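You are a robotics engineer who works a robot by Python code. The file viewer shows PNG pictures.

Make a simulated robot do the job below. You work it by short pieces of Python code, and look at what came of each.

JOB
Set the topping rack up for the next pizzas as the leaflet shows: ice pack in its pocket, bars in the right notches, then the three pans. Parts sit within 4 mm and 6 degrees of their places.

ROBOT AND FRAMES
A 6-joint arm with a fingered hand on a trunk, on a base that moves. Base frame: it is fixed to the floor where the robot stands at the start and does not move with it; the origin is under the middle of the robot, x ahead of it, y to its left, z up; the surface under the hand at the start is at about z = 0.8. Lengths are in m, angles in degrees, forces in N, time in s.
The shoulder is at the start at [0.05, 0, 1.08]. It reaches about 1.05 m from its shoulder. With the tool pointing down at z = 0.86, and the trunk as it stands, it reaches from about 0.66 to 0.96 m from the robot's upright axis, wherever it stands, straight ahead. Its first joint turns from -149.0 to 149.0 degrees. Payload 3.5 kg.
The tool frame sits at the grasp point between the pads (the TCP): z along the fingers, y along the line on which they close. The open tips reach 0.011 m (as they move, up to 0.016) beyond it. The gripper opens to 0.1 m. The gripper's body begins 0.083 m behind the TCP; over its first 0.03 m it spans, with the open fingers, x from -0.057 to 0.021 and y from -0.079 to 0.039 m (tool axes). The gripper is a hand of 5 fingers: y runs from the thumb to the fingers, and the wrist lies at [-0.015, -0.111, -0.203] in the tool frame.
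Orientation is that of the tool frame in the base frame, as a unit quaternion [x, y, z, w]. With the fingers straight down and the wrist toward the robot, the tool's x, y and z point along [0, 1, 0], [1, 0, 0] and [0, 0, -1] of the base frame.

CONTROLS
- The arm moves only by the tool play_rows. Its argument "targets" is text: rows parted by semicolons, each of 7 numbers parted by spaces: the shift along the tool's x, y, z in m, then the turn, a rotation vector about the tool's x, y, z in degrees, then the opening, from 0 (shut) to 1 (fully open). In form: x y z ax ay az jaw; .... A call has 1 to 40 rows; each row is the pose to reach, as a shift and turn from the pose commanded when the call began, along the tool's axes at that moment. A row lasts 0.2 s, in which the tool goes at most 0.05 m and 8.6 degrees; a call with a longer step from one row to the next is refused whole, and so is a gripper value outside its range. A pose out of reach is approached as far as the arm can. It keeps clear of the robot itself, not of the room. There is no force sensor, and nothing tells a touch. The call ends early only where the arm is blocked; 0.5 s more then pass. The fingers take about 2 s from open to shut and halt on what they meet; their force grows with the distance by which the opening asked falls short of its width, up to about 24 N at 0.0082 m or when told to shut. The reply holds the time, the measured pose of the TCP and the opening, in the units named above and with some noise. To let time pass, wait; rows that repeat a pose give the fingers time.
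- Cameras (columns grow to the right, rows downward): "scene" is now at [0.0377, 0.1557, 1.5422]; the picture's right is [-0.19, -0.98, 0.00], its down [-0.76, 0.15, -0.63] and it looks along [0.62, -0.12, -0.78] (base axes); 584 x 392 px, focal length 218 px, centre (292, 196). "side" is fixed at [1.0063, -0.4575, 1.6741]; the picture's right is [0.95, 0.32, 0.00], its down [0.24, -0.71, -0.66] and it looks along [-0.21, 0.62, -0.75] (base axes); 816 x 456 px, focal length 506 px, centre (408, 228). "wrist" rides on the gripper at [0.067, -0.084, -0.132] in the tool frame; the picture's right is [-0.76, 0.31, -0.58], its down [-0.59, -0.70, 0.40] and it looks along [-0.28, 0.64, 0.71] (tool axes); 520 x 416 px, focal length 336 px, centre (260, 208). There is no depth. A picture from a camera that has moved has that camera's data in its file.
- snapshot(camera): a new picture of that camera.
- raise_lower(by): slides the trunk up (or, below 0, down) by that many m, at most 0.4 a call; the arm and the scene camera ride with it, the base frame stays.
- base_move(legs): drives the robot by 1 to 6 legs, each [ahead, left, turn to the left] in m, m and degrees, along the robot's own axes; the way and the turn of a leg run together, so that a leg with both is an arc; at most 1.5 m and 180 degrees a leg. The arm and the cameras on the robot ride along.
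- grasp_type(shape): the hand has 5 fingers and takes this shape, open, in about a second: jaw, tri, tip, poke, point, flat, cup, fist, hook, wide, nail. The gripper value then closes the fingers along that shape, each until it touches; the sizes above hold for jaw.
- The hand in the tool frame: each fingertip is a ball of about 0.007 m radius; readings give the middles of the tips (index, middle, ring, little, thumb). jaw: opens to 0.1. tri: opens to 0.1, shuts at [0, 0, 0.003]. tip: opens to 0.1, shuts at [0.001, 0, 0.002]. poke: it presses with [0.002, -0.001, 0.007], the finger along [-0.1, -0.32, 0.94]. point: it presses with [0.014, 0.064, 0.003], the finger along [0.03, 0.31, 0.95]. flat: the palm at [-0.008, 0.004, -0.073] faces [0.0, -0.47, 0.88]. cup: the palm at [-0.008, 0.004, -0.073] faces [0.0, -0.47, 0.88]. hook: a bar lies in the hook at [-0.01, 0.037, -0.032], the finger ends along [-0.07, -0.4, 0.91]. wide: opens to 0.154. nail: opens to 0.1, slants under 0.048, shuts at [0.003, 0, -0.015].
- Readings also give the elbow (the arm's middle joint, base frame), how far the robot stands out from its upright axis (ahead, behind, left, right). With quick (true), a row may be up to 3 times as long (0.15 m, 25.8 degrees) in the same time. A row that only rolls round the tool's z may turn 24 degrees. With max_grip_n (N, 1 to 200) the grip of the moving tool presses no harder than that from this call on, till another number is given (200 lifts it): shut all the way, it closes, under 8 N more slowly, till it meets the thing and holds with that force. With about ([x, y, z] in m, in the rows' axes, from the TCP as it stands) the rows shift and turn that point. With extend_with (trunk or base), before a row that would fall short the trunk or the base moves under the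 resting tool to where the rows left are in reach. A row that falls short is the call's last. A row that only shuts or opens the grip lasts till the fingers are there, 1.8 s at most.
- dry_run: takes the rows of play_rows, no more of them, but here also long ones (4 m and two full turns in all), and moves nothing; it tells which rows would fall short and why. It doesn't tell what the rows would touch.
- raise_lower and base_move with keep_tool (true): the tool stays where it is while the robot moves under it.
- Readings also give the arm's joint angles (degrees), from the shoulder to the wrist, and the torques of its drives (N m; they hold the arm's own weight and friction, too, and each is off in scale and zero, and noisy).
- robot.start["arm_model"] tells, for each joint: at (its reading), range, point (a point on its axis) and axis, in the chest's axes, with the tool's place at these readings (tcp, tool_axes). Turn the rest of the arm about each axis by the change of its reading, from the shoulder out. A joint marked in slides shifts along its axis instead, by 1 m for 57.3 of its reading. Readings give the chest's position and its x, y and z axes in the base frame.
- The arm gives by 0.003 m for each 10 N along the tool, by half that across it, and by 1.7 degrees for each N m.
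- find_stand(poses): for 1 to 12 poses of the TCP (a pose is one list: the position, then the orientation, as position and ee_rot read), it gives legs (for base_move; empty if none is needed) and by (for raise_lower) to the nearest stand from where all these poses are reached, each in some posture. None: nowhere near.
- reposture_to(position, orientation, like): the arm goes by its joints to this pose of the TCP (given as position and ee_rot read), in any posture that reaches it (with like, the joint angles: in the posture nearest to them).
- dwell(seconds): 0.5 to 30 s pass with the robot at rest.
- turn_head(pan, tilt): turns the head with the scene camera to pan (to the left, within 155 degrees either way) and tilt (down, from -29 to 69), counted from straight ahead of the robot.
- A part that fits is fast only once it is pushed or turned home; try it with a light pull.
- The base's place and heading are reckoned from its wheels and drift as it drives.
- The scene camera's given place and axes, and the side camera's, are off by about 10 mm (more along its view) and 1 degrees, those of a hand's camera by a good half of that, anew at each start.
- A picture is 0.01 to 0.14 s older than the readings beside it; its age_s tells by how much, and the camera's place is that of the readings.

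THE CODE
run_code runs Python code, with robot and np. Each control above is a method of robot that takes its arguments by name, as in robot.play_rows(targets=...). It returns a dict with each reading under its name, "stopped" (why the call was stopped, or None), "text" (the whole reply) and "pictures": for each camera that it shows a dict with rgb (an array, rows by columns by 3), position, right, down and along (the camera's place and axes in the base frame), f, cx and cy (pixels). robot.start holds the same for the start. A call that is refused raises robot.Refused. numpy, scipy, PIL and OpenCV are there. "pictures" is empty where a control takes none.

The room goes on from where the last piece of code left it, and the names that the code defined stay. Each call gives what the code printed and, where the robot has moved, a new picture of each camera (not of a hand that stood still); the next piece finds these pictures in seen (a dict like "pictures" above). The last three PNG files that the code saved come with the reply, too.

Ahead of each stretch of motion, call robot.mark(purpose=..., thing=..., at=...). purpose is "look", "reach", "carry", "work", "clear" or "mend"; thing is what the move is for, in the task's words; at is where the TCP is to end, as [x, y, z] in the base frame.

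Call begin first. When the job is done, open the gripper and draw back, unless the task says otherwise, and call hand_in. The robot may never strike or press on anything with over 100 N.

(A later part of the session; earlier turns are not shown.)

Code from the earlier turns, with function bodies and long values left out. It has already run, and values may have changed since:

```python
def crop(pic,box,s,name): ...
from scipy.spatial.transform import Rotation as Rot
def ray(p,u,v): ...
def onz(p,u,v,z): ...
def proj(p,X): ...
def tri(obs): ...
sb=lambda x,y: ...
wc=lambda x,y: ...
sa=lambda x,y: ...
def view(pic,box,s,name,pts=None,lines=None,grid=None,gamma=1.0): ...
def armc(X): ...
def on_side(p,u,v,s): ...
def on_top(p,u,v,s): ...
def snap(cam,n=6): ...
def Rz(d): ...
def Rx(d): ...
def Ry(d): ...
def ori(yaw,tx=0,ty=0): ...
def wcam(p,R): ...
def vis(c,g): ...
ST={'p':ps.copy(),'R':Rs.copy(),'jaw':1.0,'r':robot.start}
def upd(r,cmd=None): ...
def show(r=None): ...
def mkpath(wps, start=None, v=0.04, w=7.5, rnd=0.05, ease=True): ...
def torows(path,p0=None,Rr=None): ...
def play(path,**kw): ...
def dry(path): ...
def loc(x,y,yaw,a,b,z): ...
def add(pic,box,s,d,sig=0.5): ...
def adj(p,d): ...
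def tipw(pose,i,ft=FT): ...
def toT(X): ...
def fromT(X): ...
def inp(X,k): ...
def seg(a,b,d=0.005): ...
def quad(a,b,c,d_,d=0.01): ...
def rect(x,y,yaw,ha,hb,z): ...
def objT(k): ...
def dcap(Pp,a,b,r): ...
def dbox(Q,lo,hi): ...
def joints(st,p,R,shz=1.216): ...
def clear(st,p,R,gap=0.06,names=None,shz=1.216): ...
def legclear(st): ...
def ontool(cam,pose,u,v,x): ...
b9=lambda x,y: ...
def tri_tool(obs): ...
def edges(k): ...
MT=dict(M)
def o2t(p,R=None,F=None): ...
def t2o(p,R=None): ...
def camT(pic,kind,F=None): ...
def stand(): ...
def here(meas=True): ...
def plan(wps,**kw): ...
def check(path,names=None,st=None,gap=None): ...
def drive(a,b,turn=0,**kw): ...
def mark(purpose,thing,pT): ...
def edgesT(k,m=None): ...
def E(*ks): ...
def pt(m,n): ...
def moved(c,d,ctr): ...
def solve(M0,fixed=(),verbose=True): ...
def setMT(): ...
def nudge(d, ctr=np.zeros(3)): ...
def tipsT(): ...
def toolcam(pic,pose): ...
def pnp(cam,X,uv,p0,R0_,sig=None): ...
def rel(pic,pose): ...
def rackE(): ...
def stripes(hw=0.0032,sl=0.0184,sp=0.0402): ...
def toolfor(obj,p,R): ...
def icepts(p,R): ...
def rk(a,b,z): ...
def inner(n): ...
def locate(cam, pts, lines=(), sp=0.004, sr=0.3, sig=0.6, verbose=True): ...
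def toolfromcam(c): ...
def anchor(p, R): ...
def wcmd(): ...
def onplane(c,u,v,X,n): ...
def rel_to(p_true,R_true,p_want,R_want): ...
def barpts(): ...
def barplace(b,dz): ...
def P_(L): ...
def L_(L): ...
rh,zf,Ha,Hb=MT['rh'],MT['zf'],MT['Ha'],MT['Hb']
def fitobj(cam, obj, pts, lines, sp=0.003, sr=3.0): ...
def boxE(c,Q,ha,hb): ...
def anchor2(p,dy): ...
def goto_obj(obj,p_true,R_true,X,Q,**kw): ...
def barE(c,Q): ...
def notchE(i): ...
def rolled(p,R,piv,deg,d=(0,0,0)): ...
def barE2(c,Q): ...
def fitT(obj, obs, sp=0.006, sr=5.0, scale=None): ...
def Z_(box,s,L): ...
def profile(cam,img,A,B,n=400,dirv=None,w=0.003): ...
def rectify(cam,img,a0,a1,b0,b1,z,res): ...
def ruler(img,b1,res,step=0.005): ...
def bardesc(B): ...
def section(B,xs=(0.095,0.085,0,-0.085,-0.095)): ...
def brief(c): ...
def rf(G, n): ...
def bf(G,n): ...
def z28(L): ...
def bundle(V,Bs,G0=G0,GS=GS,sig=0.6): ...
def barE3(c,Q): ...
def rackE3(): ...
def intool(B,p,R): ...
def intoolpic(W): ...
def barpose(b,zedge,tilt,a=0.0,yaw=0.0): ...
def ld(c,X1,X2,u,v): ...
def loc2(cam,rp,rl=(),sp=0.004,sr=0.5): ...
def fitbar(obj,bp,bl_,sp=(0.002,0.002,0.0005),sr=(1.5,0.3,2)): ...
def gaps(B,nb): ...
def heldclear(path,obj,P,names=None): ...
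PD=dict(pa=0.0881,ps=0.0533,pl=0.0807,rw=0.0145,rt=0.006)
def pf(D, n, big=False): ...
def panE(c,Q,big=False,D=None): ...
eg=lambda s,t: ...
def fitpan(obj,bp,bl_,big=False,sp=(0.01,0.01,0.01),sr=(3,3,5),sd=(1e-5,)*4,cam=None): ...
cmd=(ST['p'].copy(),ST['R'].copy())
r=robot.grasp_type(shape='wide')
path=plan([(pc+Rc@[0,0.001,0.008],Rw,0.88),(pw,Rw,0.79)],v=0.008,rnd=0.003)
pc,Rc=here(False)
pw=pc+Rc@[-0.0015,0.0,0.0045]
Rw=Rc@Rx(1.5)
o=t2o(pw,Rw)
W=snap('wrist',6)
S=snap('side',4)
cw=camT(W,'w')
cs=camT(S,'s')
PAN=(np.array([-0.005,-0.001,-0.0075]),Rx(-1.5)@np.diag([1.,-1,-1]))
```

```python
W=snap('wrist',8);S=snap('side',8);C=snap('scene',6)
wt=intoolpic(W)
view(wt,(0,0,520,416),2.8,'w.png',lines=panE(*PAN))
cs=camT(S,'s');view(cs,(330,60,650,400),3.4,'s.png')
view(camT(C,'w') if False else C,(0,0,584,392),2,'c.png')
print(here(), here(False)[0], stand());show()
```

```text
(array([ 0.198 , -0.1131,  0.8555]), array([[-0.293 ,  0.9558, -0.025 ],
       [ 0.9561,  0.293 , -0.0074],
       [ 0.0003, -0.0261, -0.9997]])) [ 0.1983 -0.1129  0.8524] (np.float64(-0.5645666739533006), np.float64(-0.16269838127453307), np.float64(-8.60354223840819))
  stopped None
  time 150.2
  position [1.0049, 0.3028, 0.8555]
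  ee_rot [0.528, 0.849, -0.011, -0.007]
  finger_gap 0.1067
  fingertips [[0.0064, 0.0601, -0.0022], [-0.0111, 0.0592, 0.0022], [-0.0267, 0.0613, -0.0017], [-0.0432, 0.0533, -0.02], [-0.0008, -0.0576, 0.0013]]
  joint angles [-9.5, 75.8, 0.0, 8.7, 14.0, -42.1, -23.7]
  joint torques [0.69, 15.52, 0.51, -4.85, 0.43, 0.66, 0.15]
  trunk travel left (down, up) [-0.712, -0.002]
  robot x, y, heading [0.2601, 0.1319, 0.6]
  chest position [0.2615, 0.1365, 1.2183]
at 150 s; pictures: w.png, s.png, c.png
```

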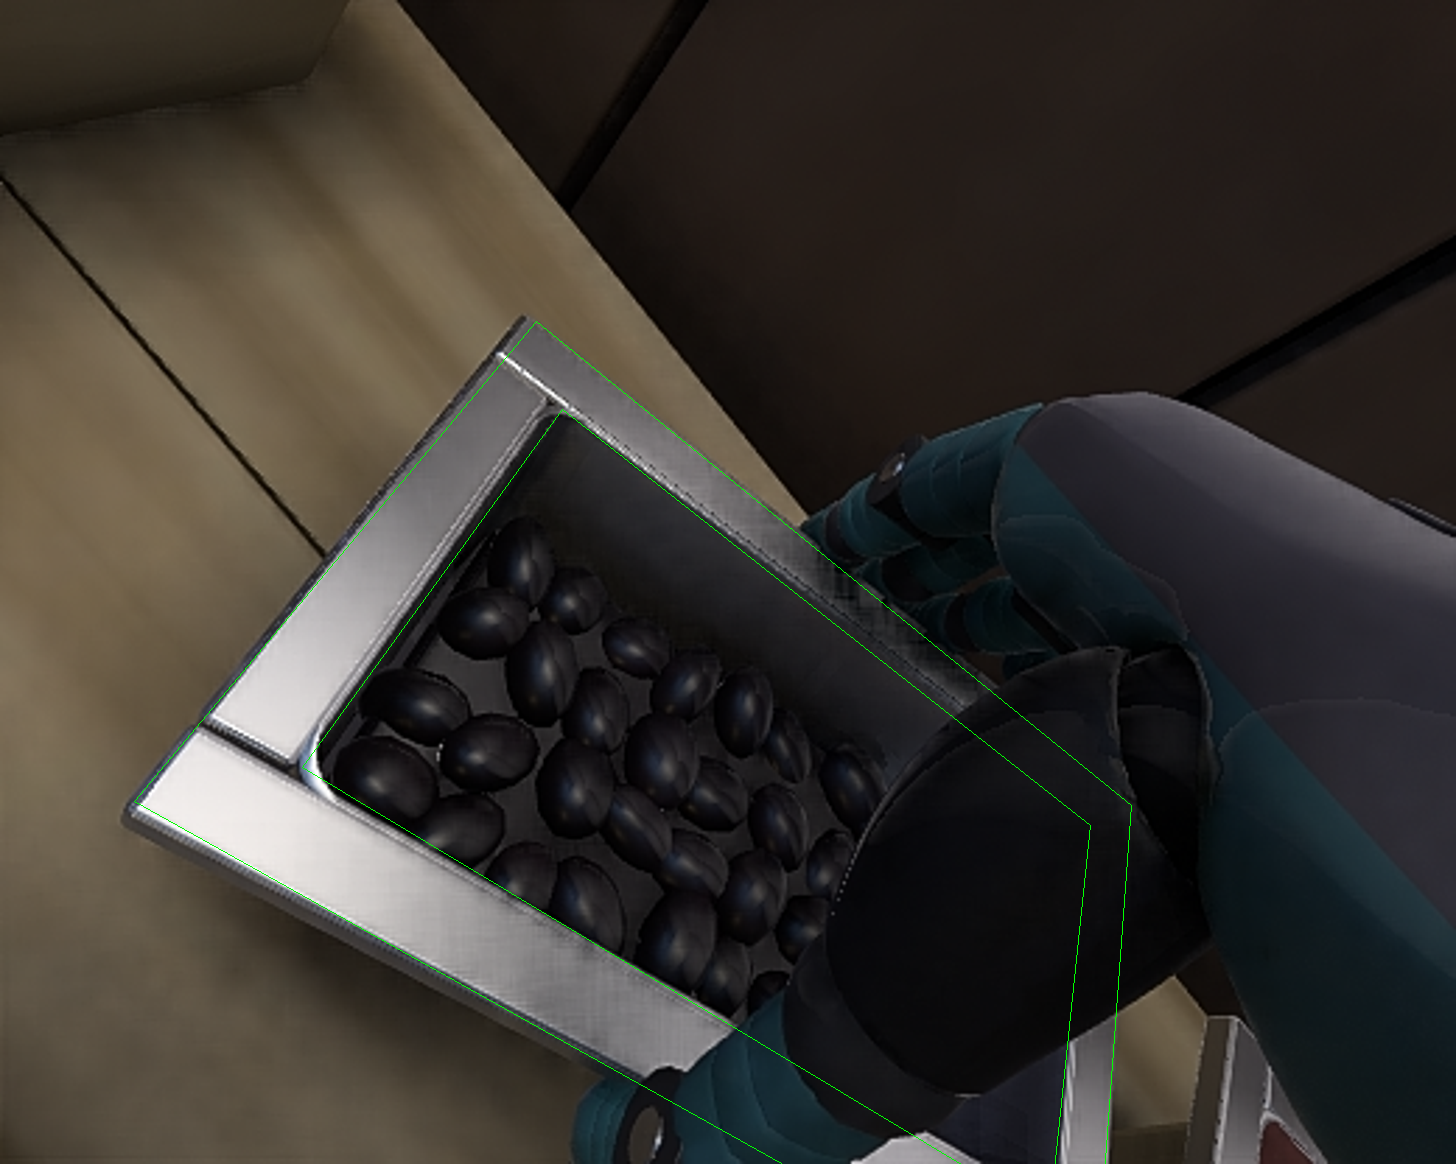

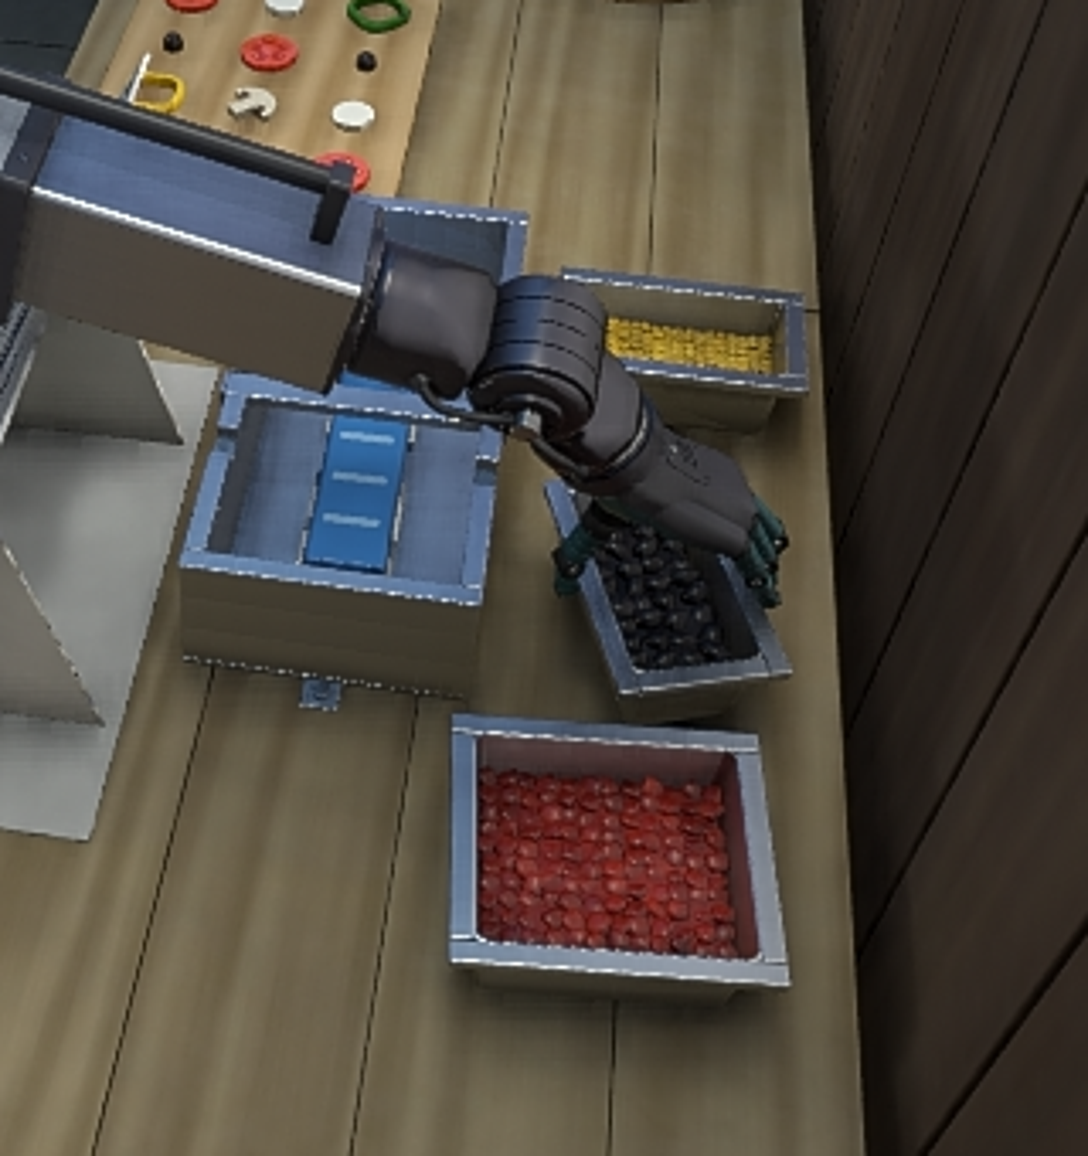

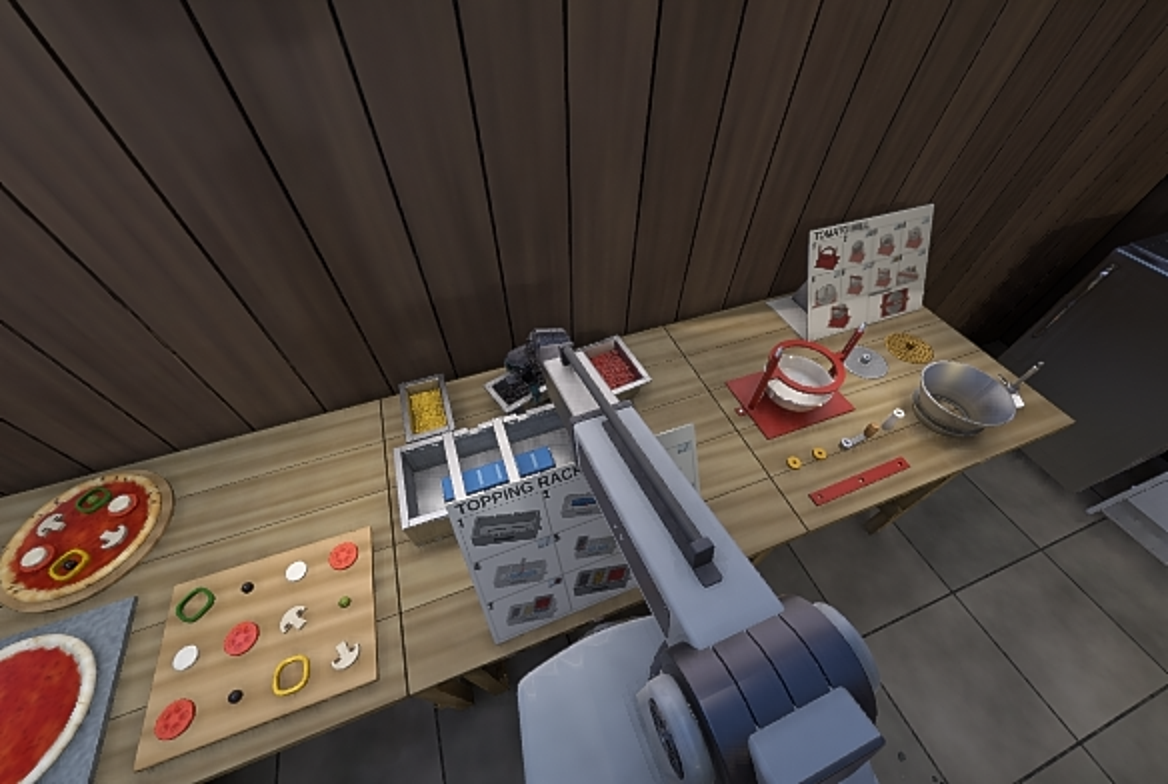

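```python
pc,Rc=here(False)
mark('carry','olive pan',[0.0,0.131,0.905])
path=plan([(pc+[0,0,0.028],Rc,0.0)],v=0.012)
print(len(path));r=play(path,max_grip_n=20);show()
W=snap('wrist',8);S=snap('side',8)
wt=intoolpic(W)
view(wt,(0,0,520,416),2.8,'w.png',lines=panE(*PAN))
cs=camT(S,'s');p,R=here();view(cs,(450,125,580,365),5.5,'s.png',lines=panE(p+R@PAN[0]-[0,0,0.0023],R@PAN[1]))
```

```text
4
err mm [-0.7  1.8  3.3] deg [ 0.01  0.   -0.14]
  stopped None
  time 151.3
  position [1.0045, 0.3049, 0.8837]
  ee_rot [0.529, 0.848, -0.011, -0.007]
  finger_gap 0.1032
  fingertips [[0.006, 0.0615, -0.002], [-0.0111, 0.0592, 0.0022], [-0.0267, 0.0613, -0.0017], [-0.0433, 0.0525, -0.0196], [0.0013, -0.0567, 0.0031]]
  joint angles [-9.5, 78.2, 0.0, 8.4, 13.3, -44.5, -22.7]
  joint torques [0.46, 19.83, 0.33, -5.27, 0.52, 1.0, 0.06]
  trunk travel left (down, up) [-0.712, -0.002]
  robot x, y, heading [0.2601, 0.1319, 0.6]
  chest position [0.262, 0.1367, 1.2183]
at 151 s; pictures: scene, wrist, side, w.png, s.png
```

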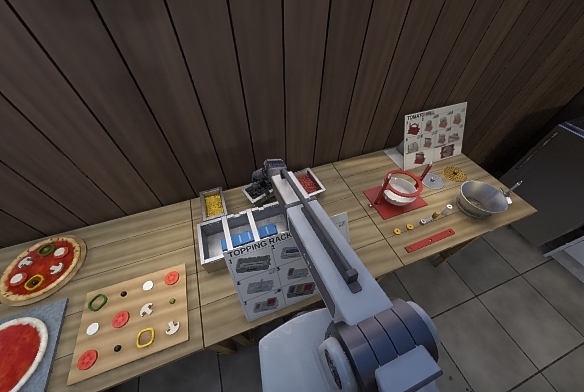

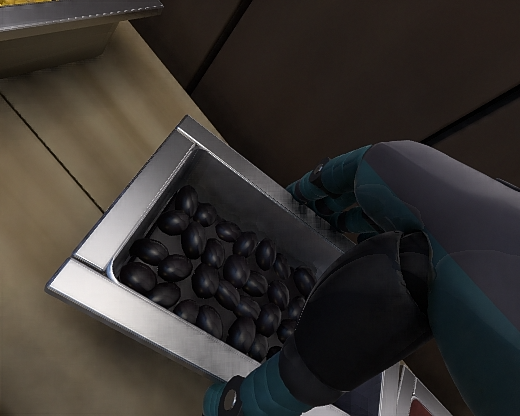

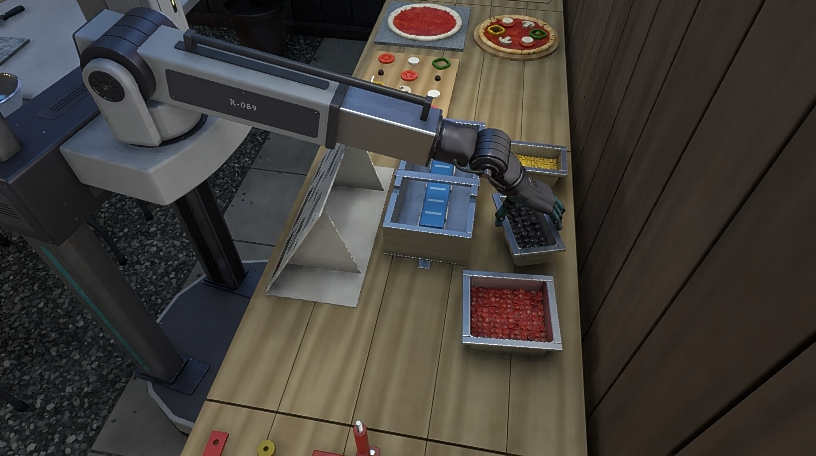

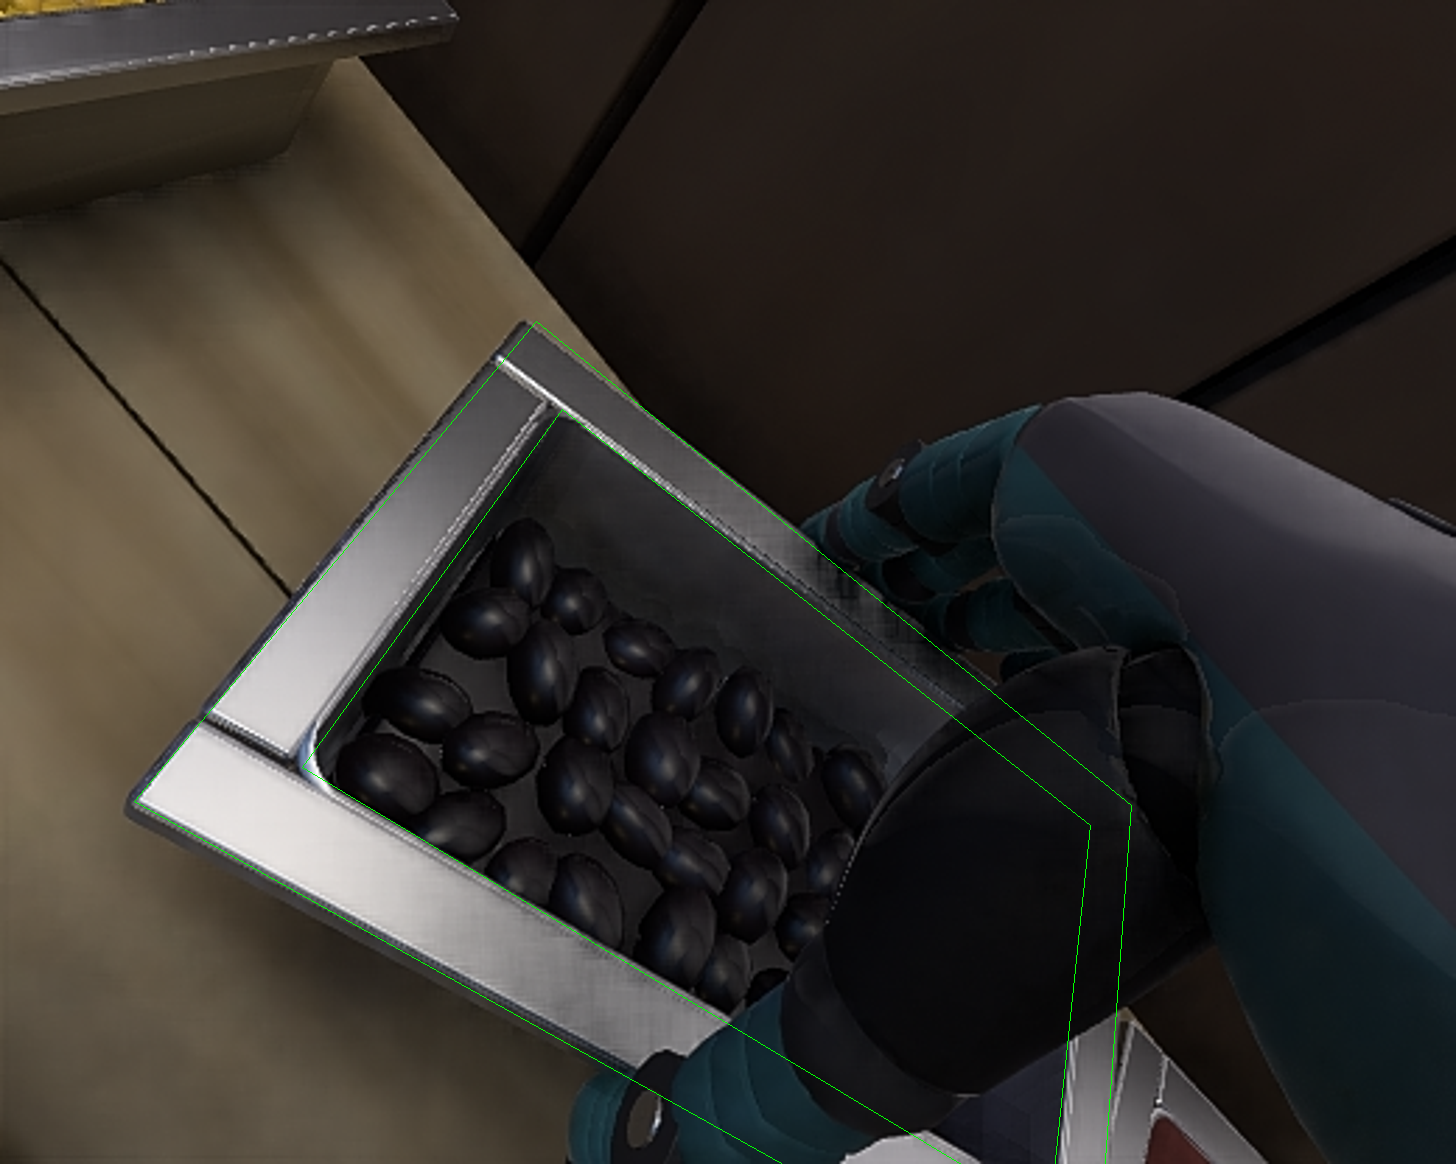

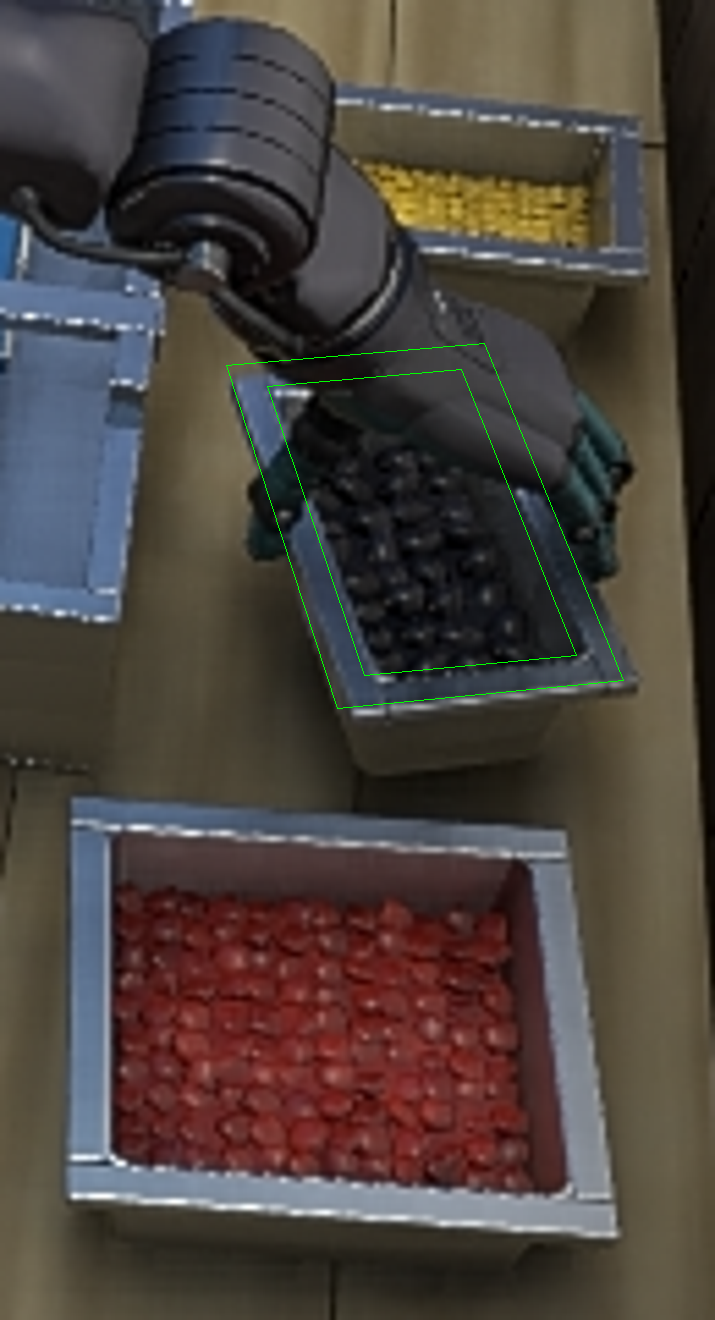

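```python
view(wt,(150,100,290,220),9,'a.png',gamma=0.7)
view(wt,(35,230,175,350),9,'b.png',gamma=0.8)
view(wt,(280,330,440,416),9,'c.png',gamma=0.8)
```

```text
at 151 s; pictures: a.png, b.png, c.png
```

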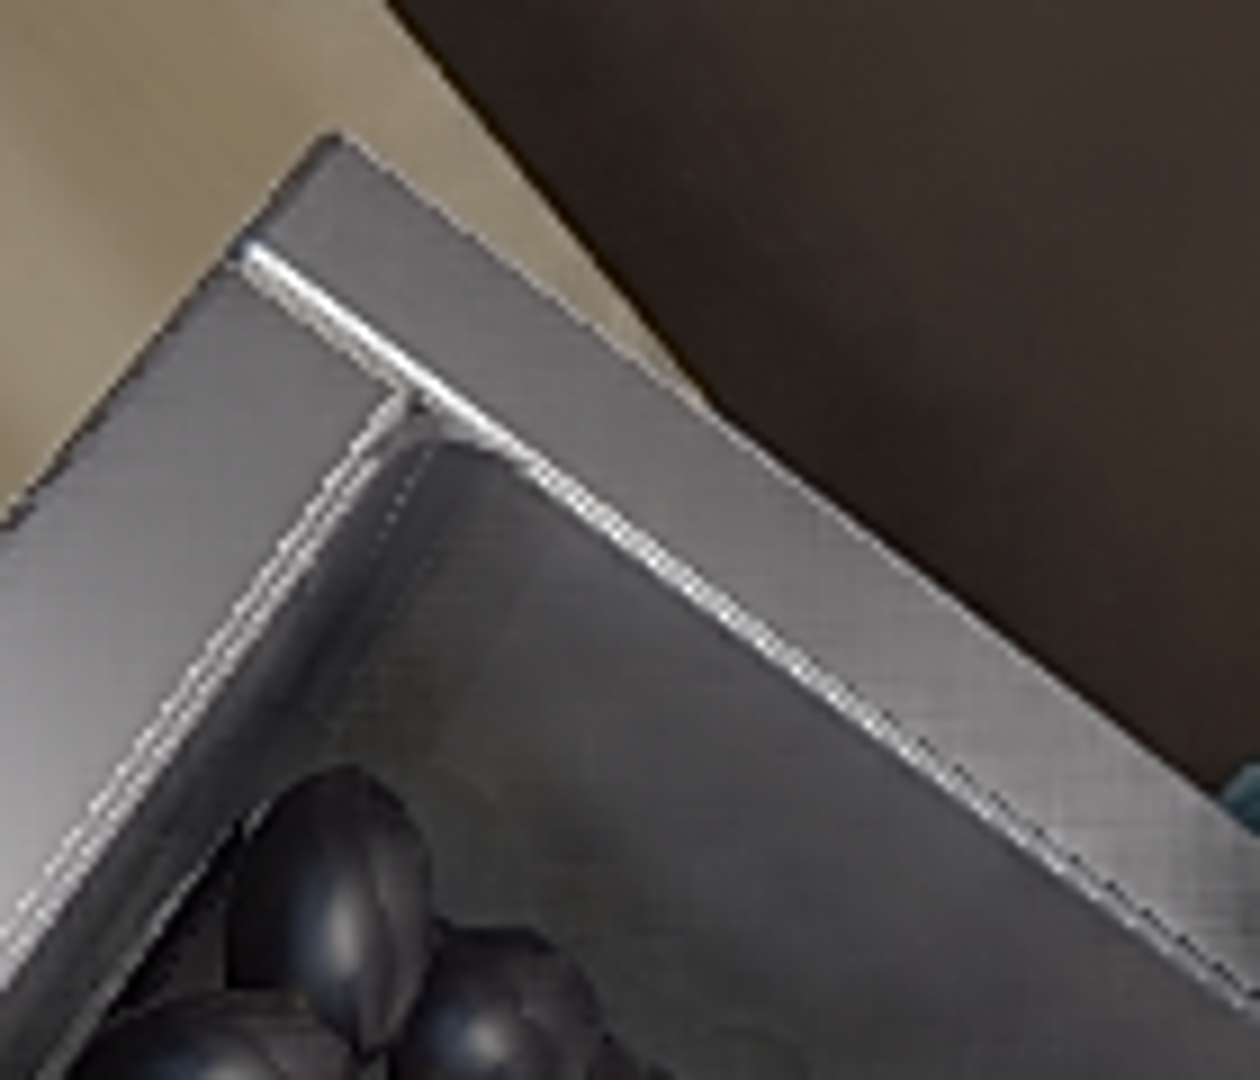

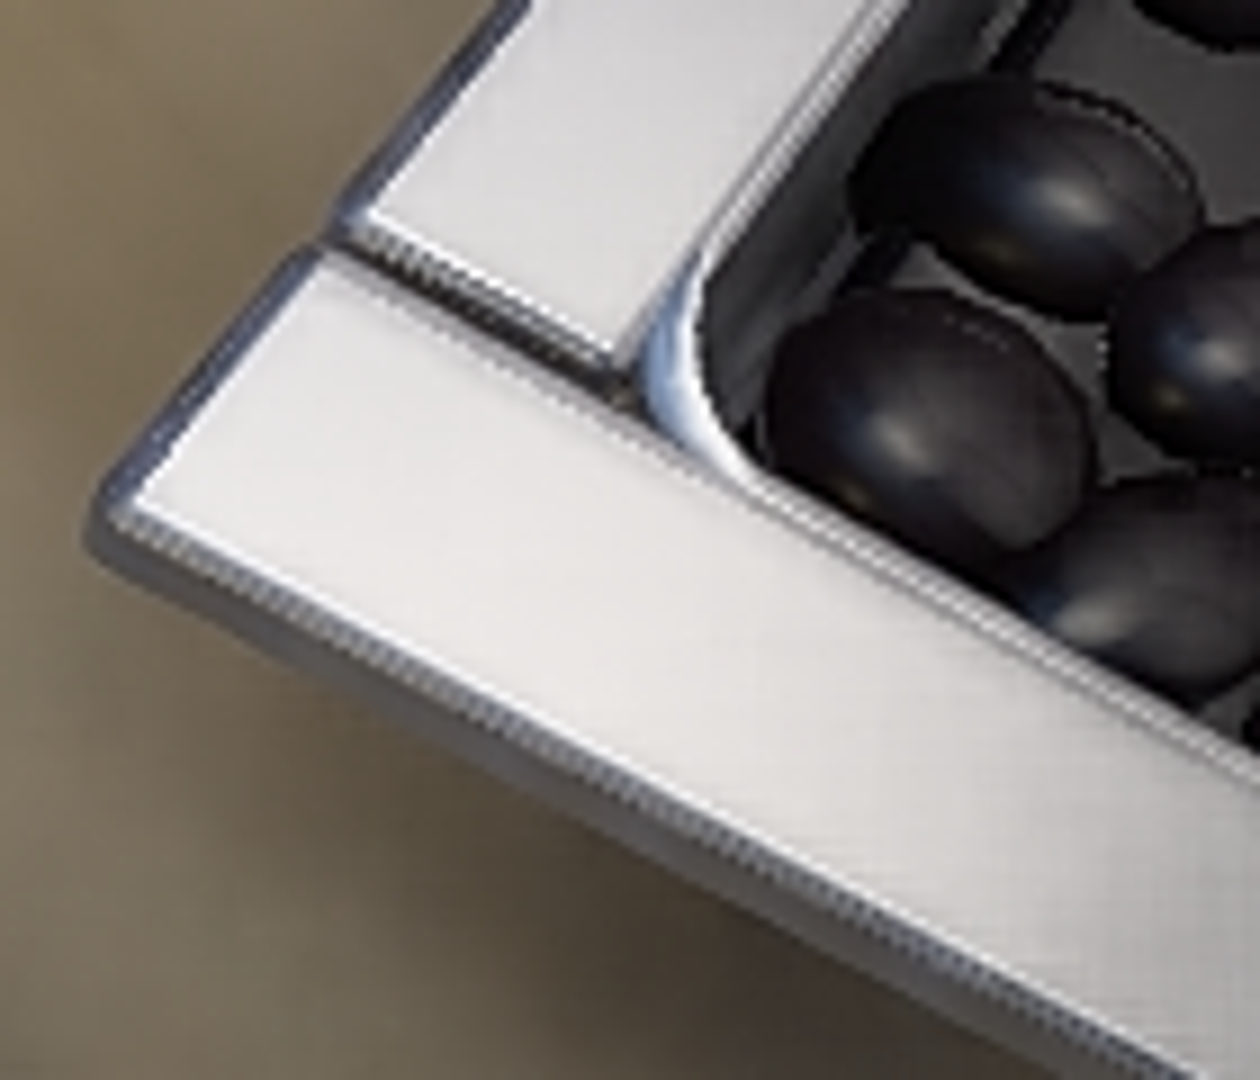

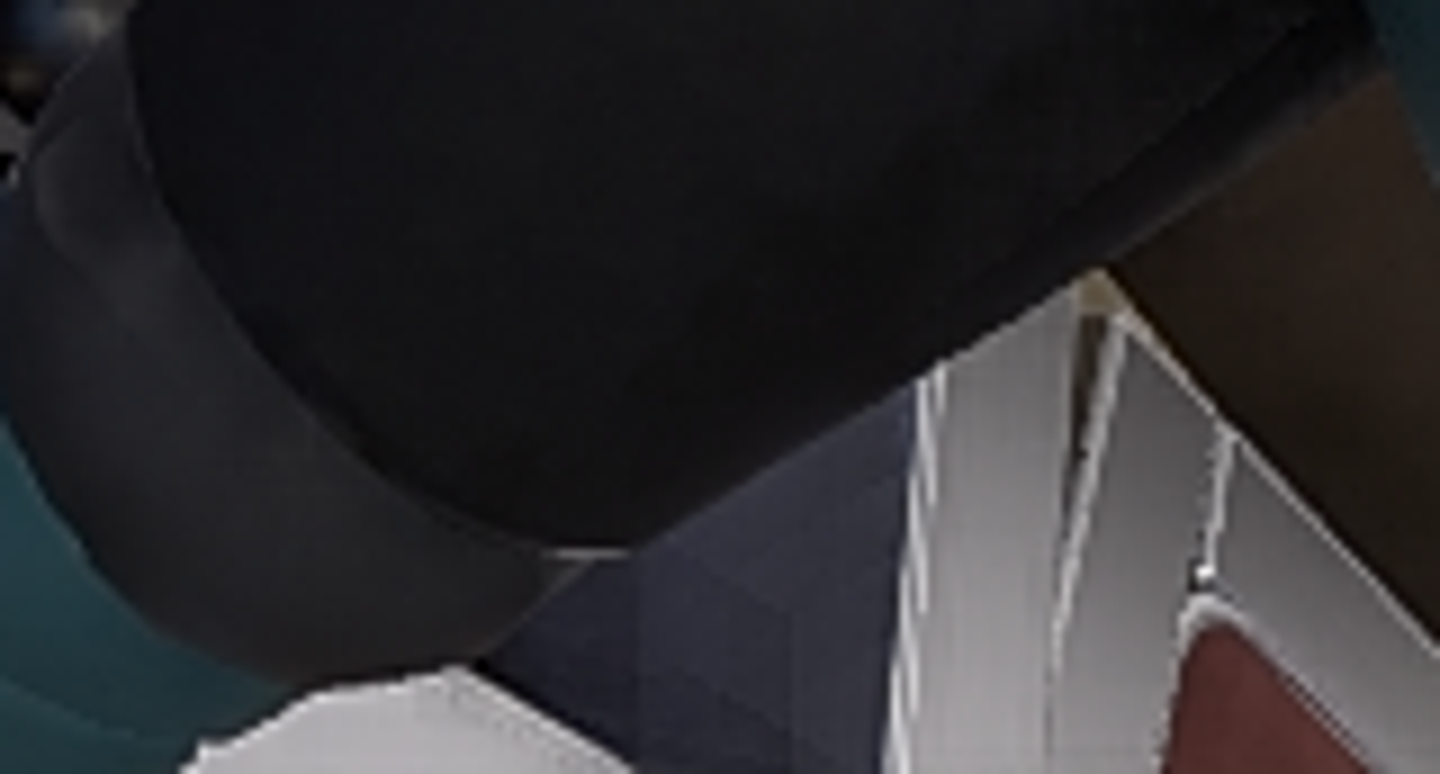

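```python
A=(150,100);B=(35,230);Cc=(280,330)
bl_=Z_(A,9,[(*eg('n','t'),325,135),(*eg('n','t'),10,515),(*eg('L','t'),345,133),(*eg('L','t'),700,405),(*eg('L','t'),1215,800)])+\
 Z_(B,9,[(*eg('n','t'),497,0),(*eg('n','t'),100,485),(*eg('R','t'),115,530),(*eg('R','t'),600,795),(*eg('R','t'),1140,1078),(*eg('R','b'),95,560),(*eg('R','b'),500,790),(*eg('R','b'),1010,1075)])+\
 Z_(Cc,9,[(*eg('f','t'),1078,300),(*eg('f','t'),1050,740)])
PAN1,D1=fitpan(PAN,[],bl_,sd=(1e-5,1e-5,1e-5,0.001))
print(PAN1[0],np.degrees(Rot.from_matrix(PAN1[1]@np.diag([1,-1,-1.])).as_rotvec()))
view(wt,(0,0,520,416),2.8,'w.png',lines=panE(*PAN1))
p,R=here();print('pan world tilt',np.degrees(Rot.from_matrix(R@PAN1[1]).as_euler('ZYX')))
print(MT)
```

```text
moved [ 1.7  0.2 -0.7] [-0.28 -1.06 -0.49] sd [0.1 0.3 0.4] [0.64 0.43 0.15] {'pa': np.float64(88.1), 'ps': np.float64(53.2), 'pl': 80.7, 'rw': np.float64(13.5), 'rt': np.float64(7.9)} [ 0.   0.1  0.4 -0.  -0.6 -0.3  0.2 -0.1  0.2 -0.7 -0.9  0.4  1.5 -0.2  0.1]
[-0.0033 -0.0008 -0.0082] [-1.7795 -1.0502 -0.5084]
pan world tilt [107.4023   1.0313  -0.2803]
{'zt': np.float64(0.7993706020960429), 'rx': np.float64(-0.00029134791949332205), 'ry': np.float64(0.0003465164642982108), 'ryaw': np.float64(-0.08355596464178916), 'Ha': np.float64(0.09140191024619714), 'Hb': np.float64(0.19292956822187243), 'rh': np.float64(0.09390902362085317), 'ta': np.float64(0.013666513168237832), 'tb': np.float64(0.013476856139016695), 'zf': np.float64(0.004134773410742875), 'n1': 0.0808, 'n2': 0.0268, 'nw': 0.0228, 'pa': np.float64(0.08812461338180372), 'ps': np.float64(0.05325790591670517), 'pl': np.float64(0.08068515954092569), 'ph': np.float64(0.06317646155009095), 'cx': np.float64(0.2093958652328571), 'cy': np.float64(0.11924236623818055), 'cyaw': np.float64(-0.020833582680664264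), 'ox': np.float64(0.20119297908955885), 'oy': np.float64(-0.11941525744031171), 'oyaw': np.float64(-73.66770935294102), 'tx': np.float64(0.17890951022461768), 'ty': np.float64(-0.324294876484689), 'tyaw': np.float64(5.5193826949422125), 'Ax': np.float64(-0.20239128687871452), 'Ay': np.float64(-0.515029465941603), 'Ayaw': np.float64(-3.293001045646805), 'Bx': np.float64(-0.06777565025831507), 'By': np.float64(-0.43464556413714384), 'Byaw': np.float64(83.48110901858526), 'bl': np.float64(0.09585807702923535), 'bw': np.float64(0.01023756869188615), 'bh': np.float64(0.01613324602358936), 'ix': np.float64(0.11420927100599099), 'iy': np.float64(-0.47437644250524424), 'iyaw': np.float64(5.252004698120178), 'il': np.float64(0.12015493584965108), 'iw': np.float64(0.026217412960346163), 'ih': np.float64(0.026523269219857874), 'lx': np.float64(-0.31280821926305813), 'ly': np.float64(-0.126911514173626), 'lyaw': np.float64(0.3463670732702049), 'lw': np.float64(0.21084285987524318), 'lh': np.float64(0.26567952965891634), 'ld': np.float64(0.1495013674366291), 'sp': np.float64(0.040317542032495456), 'sl': np.float64(0.018505787391923132), 'ka': np.float64(0.030150025437121294), 'kb': np.float64(0.12302980781524886), 'kg': np.float64(0.020305345252498264), 'kz': np.float64(0.011880342889452798)}
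at 151 s; pictures: w.png
```

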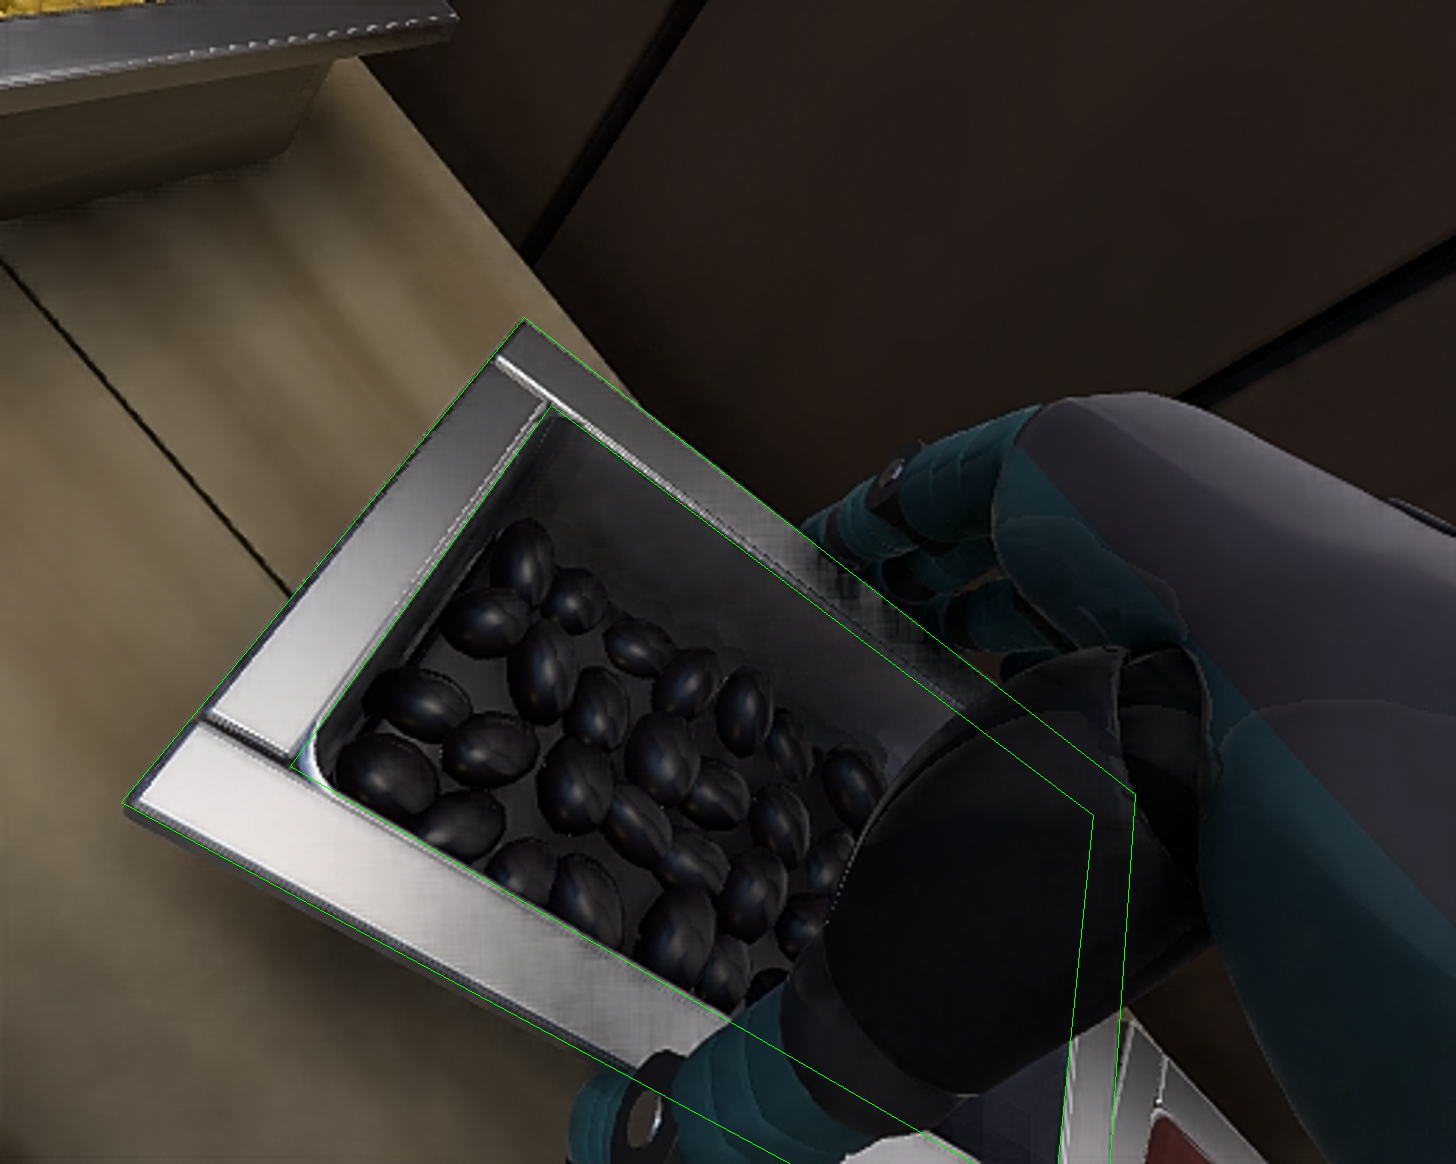

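```python
def panP(big=False):
    w=PD['pl'] if big else PD['ps'];P=[]
    for z,ins in ((0,0),(-0.0067,0),(-0.02,0.0125),(-0.04,0.014),(-0.063,0.0165)):
        for t in np.linspace(-1,1,21):
            for s in (1,-1): P+=[[t*(PD['pa']-ins),s*(w-ins),z],[s*(PD['pa']-ins),t*(w-ins),z]]
    return np.array(P)
ry=MT['ryaw'];Qp=Rz(180+ry)
Xo=rk(0,0.1355,rh+0.0067);print(Xo)
ph,Rh=toolfor(PAN1,Xo+[0,0,0.068],Qp);print(ph,np.degrees(Rot.from_matrix(ori(90).T@Rh).as_rotvec()))
pc,Rc=here(False)
from scipy.spatial.transform import Slerp
def mix(Ra,Rb,t): return Slerp([0,1],Rot.from_matrix([Ra,Rb]))(t).as_matrix()
wps=[([pc[0]-0.005,pc[1],0.975],mix(Rc,Rh,0.05),0),([0.10,0.02,0.985],mix(Rc,Rh,0.62),0),(ph+[0,0,0.012],Rh,0),(ph,Rh,0)]
path=plan(wps,v=0.028,w=6,rnd=0.035)
check(path,names=['leaf','mill','wall','rack','corn','red'],gap=0.107);heldclear(path,PAN1,panP(),names=['leaf','wall','rack','corn','red'])
print(robot.dry_run(targets=torows(path))['text'][:600])
```

```text
[-0.0001  0.1358  0.9   ]
[-0.0036  0.1364  0.9599] [1.7788 1.0515 0.592 ]
rows 18 L 0.568 0.627 j6 46 75 j7 -75 -23 {'leaf': (34, 'boom', 0), 'wall': (43, 'fing', 0), 'rack': (39, 'thumb', 0)}
held {'wall': (51, 0), 'rack': (12, 17), 'red': (43, 0)}
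every row is in reach
fingertips at the last pose, as now bent (base frame): [[0.75, 0.577, 0.963], [0.767, 0.577, 0.959], [0.782, 0.582, 0.962], [0.8, 0.576, 0.98], [0.772, 0.461, 0.961]]
at 151 s; pictures: scene, wrist, side
```

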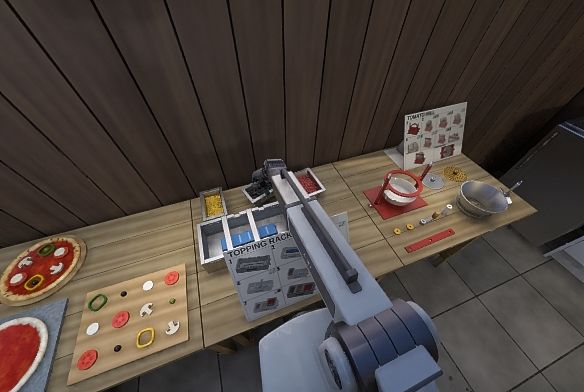

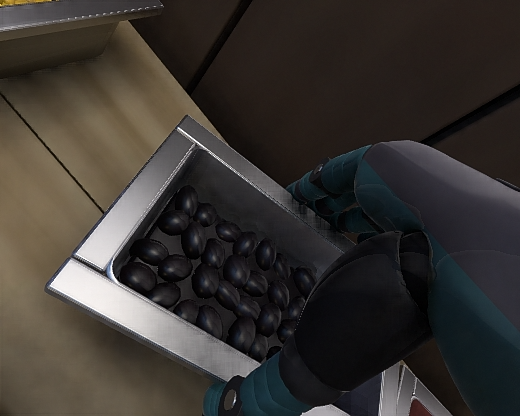

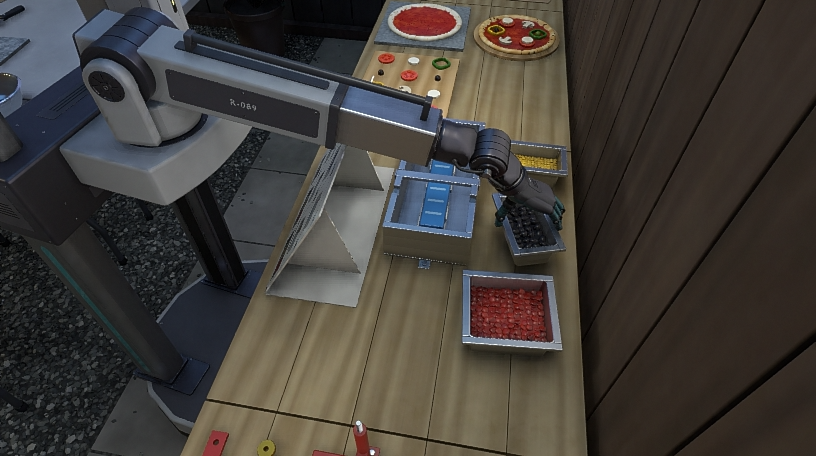

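```python
mark('carry','olive pan',ph-[0,0,0.055])
r=play(path);show()
W=snap('wrist',8);S=snap('side',8)
wt=intoolpic(W);cw=camT(W,'w');cs=camT(S,'s')
view(cw,(0,0,520,416),2.8,'w.png',lines=rackE3())
view(wt,(0,0,520,416),2.8,'w2.png',lines=panE(*PAN1))
p,R=here();view(cs,(380,80,510,200),10,'s.png',lines=panE(p+R@PAN1[0]-[0,0,0.0023],R@PAN1[1])+rackE3()[:2])
```

```text
err mm [-0.1 -0.4  3.6] deg [ 0.15 -0.21 -0.01]
  stopped None
  time 155.4
  position [0.7659, 0.5165, 0.9635]
  ee_rot [-0.075, 0.997, -0.015, -0.006]
  finger_gap 0.1031
  fingertips [[0.0056, 0.0601, -0.0017], [-0.0099, 0.0595, 0.0025], [-0.0268, 0.0609, -0.0021], [-0.0433, 0.0525, -0.0196], [0.0007, -0.0576, 0.0028]]
  joint angles [-29.2, 85.1, 0.0, 4.7, 34.4, -74.4, -74.9]
  joint torques [0.92, 17.42, 0.2, -2.14, 1.21, 0.23, 0.13]
  trunk travel left (down, up) [-0.712, -0.002]
  robot x, y, heading [0.2601, 0.1319, 0.6]
  chest position [0.2621, 0.1361, 1.2172]
at 155 s; pictures: scene, wrist, side, w.png, w2.png, s.png
```

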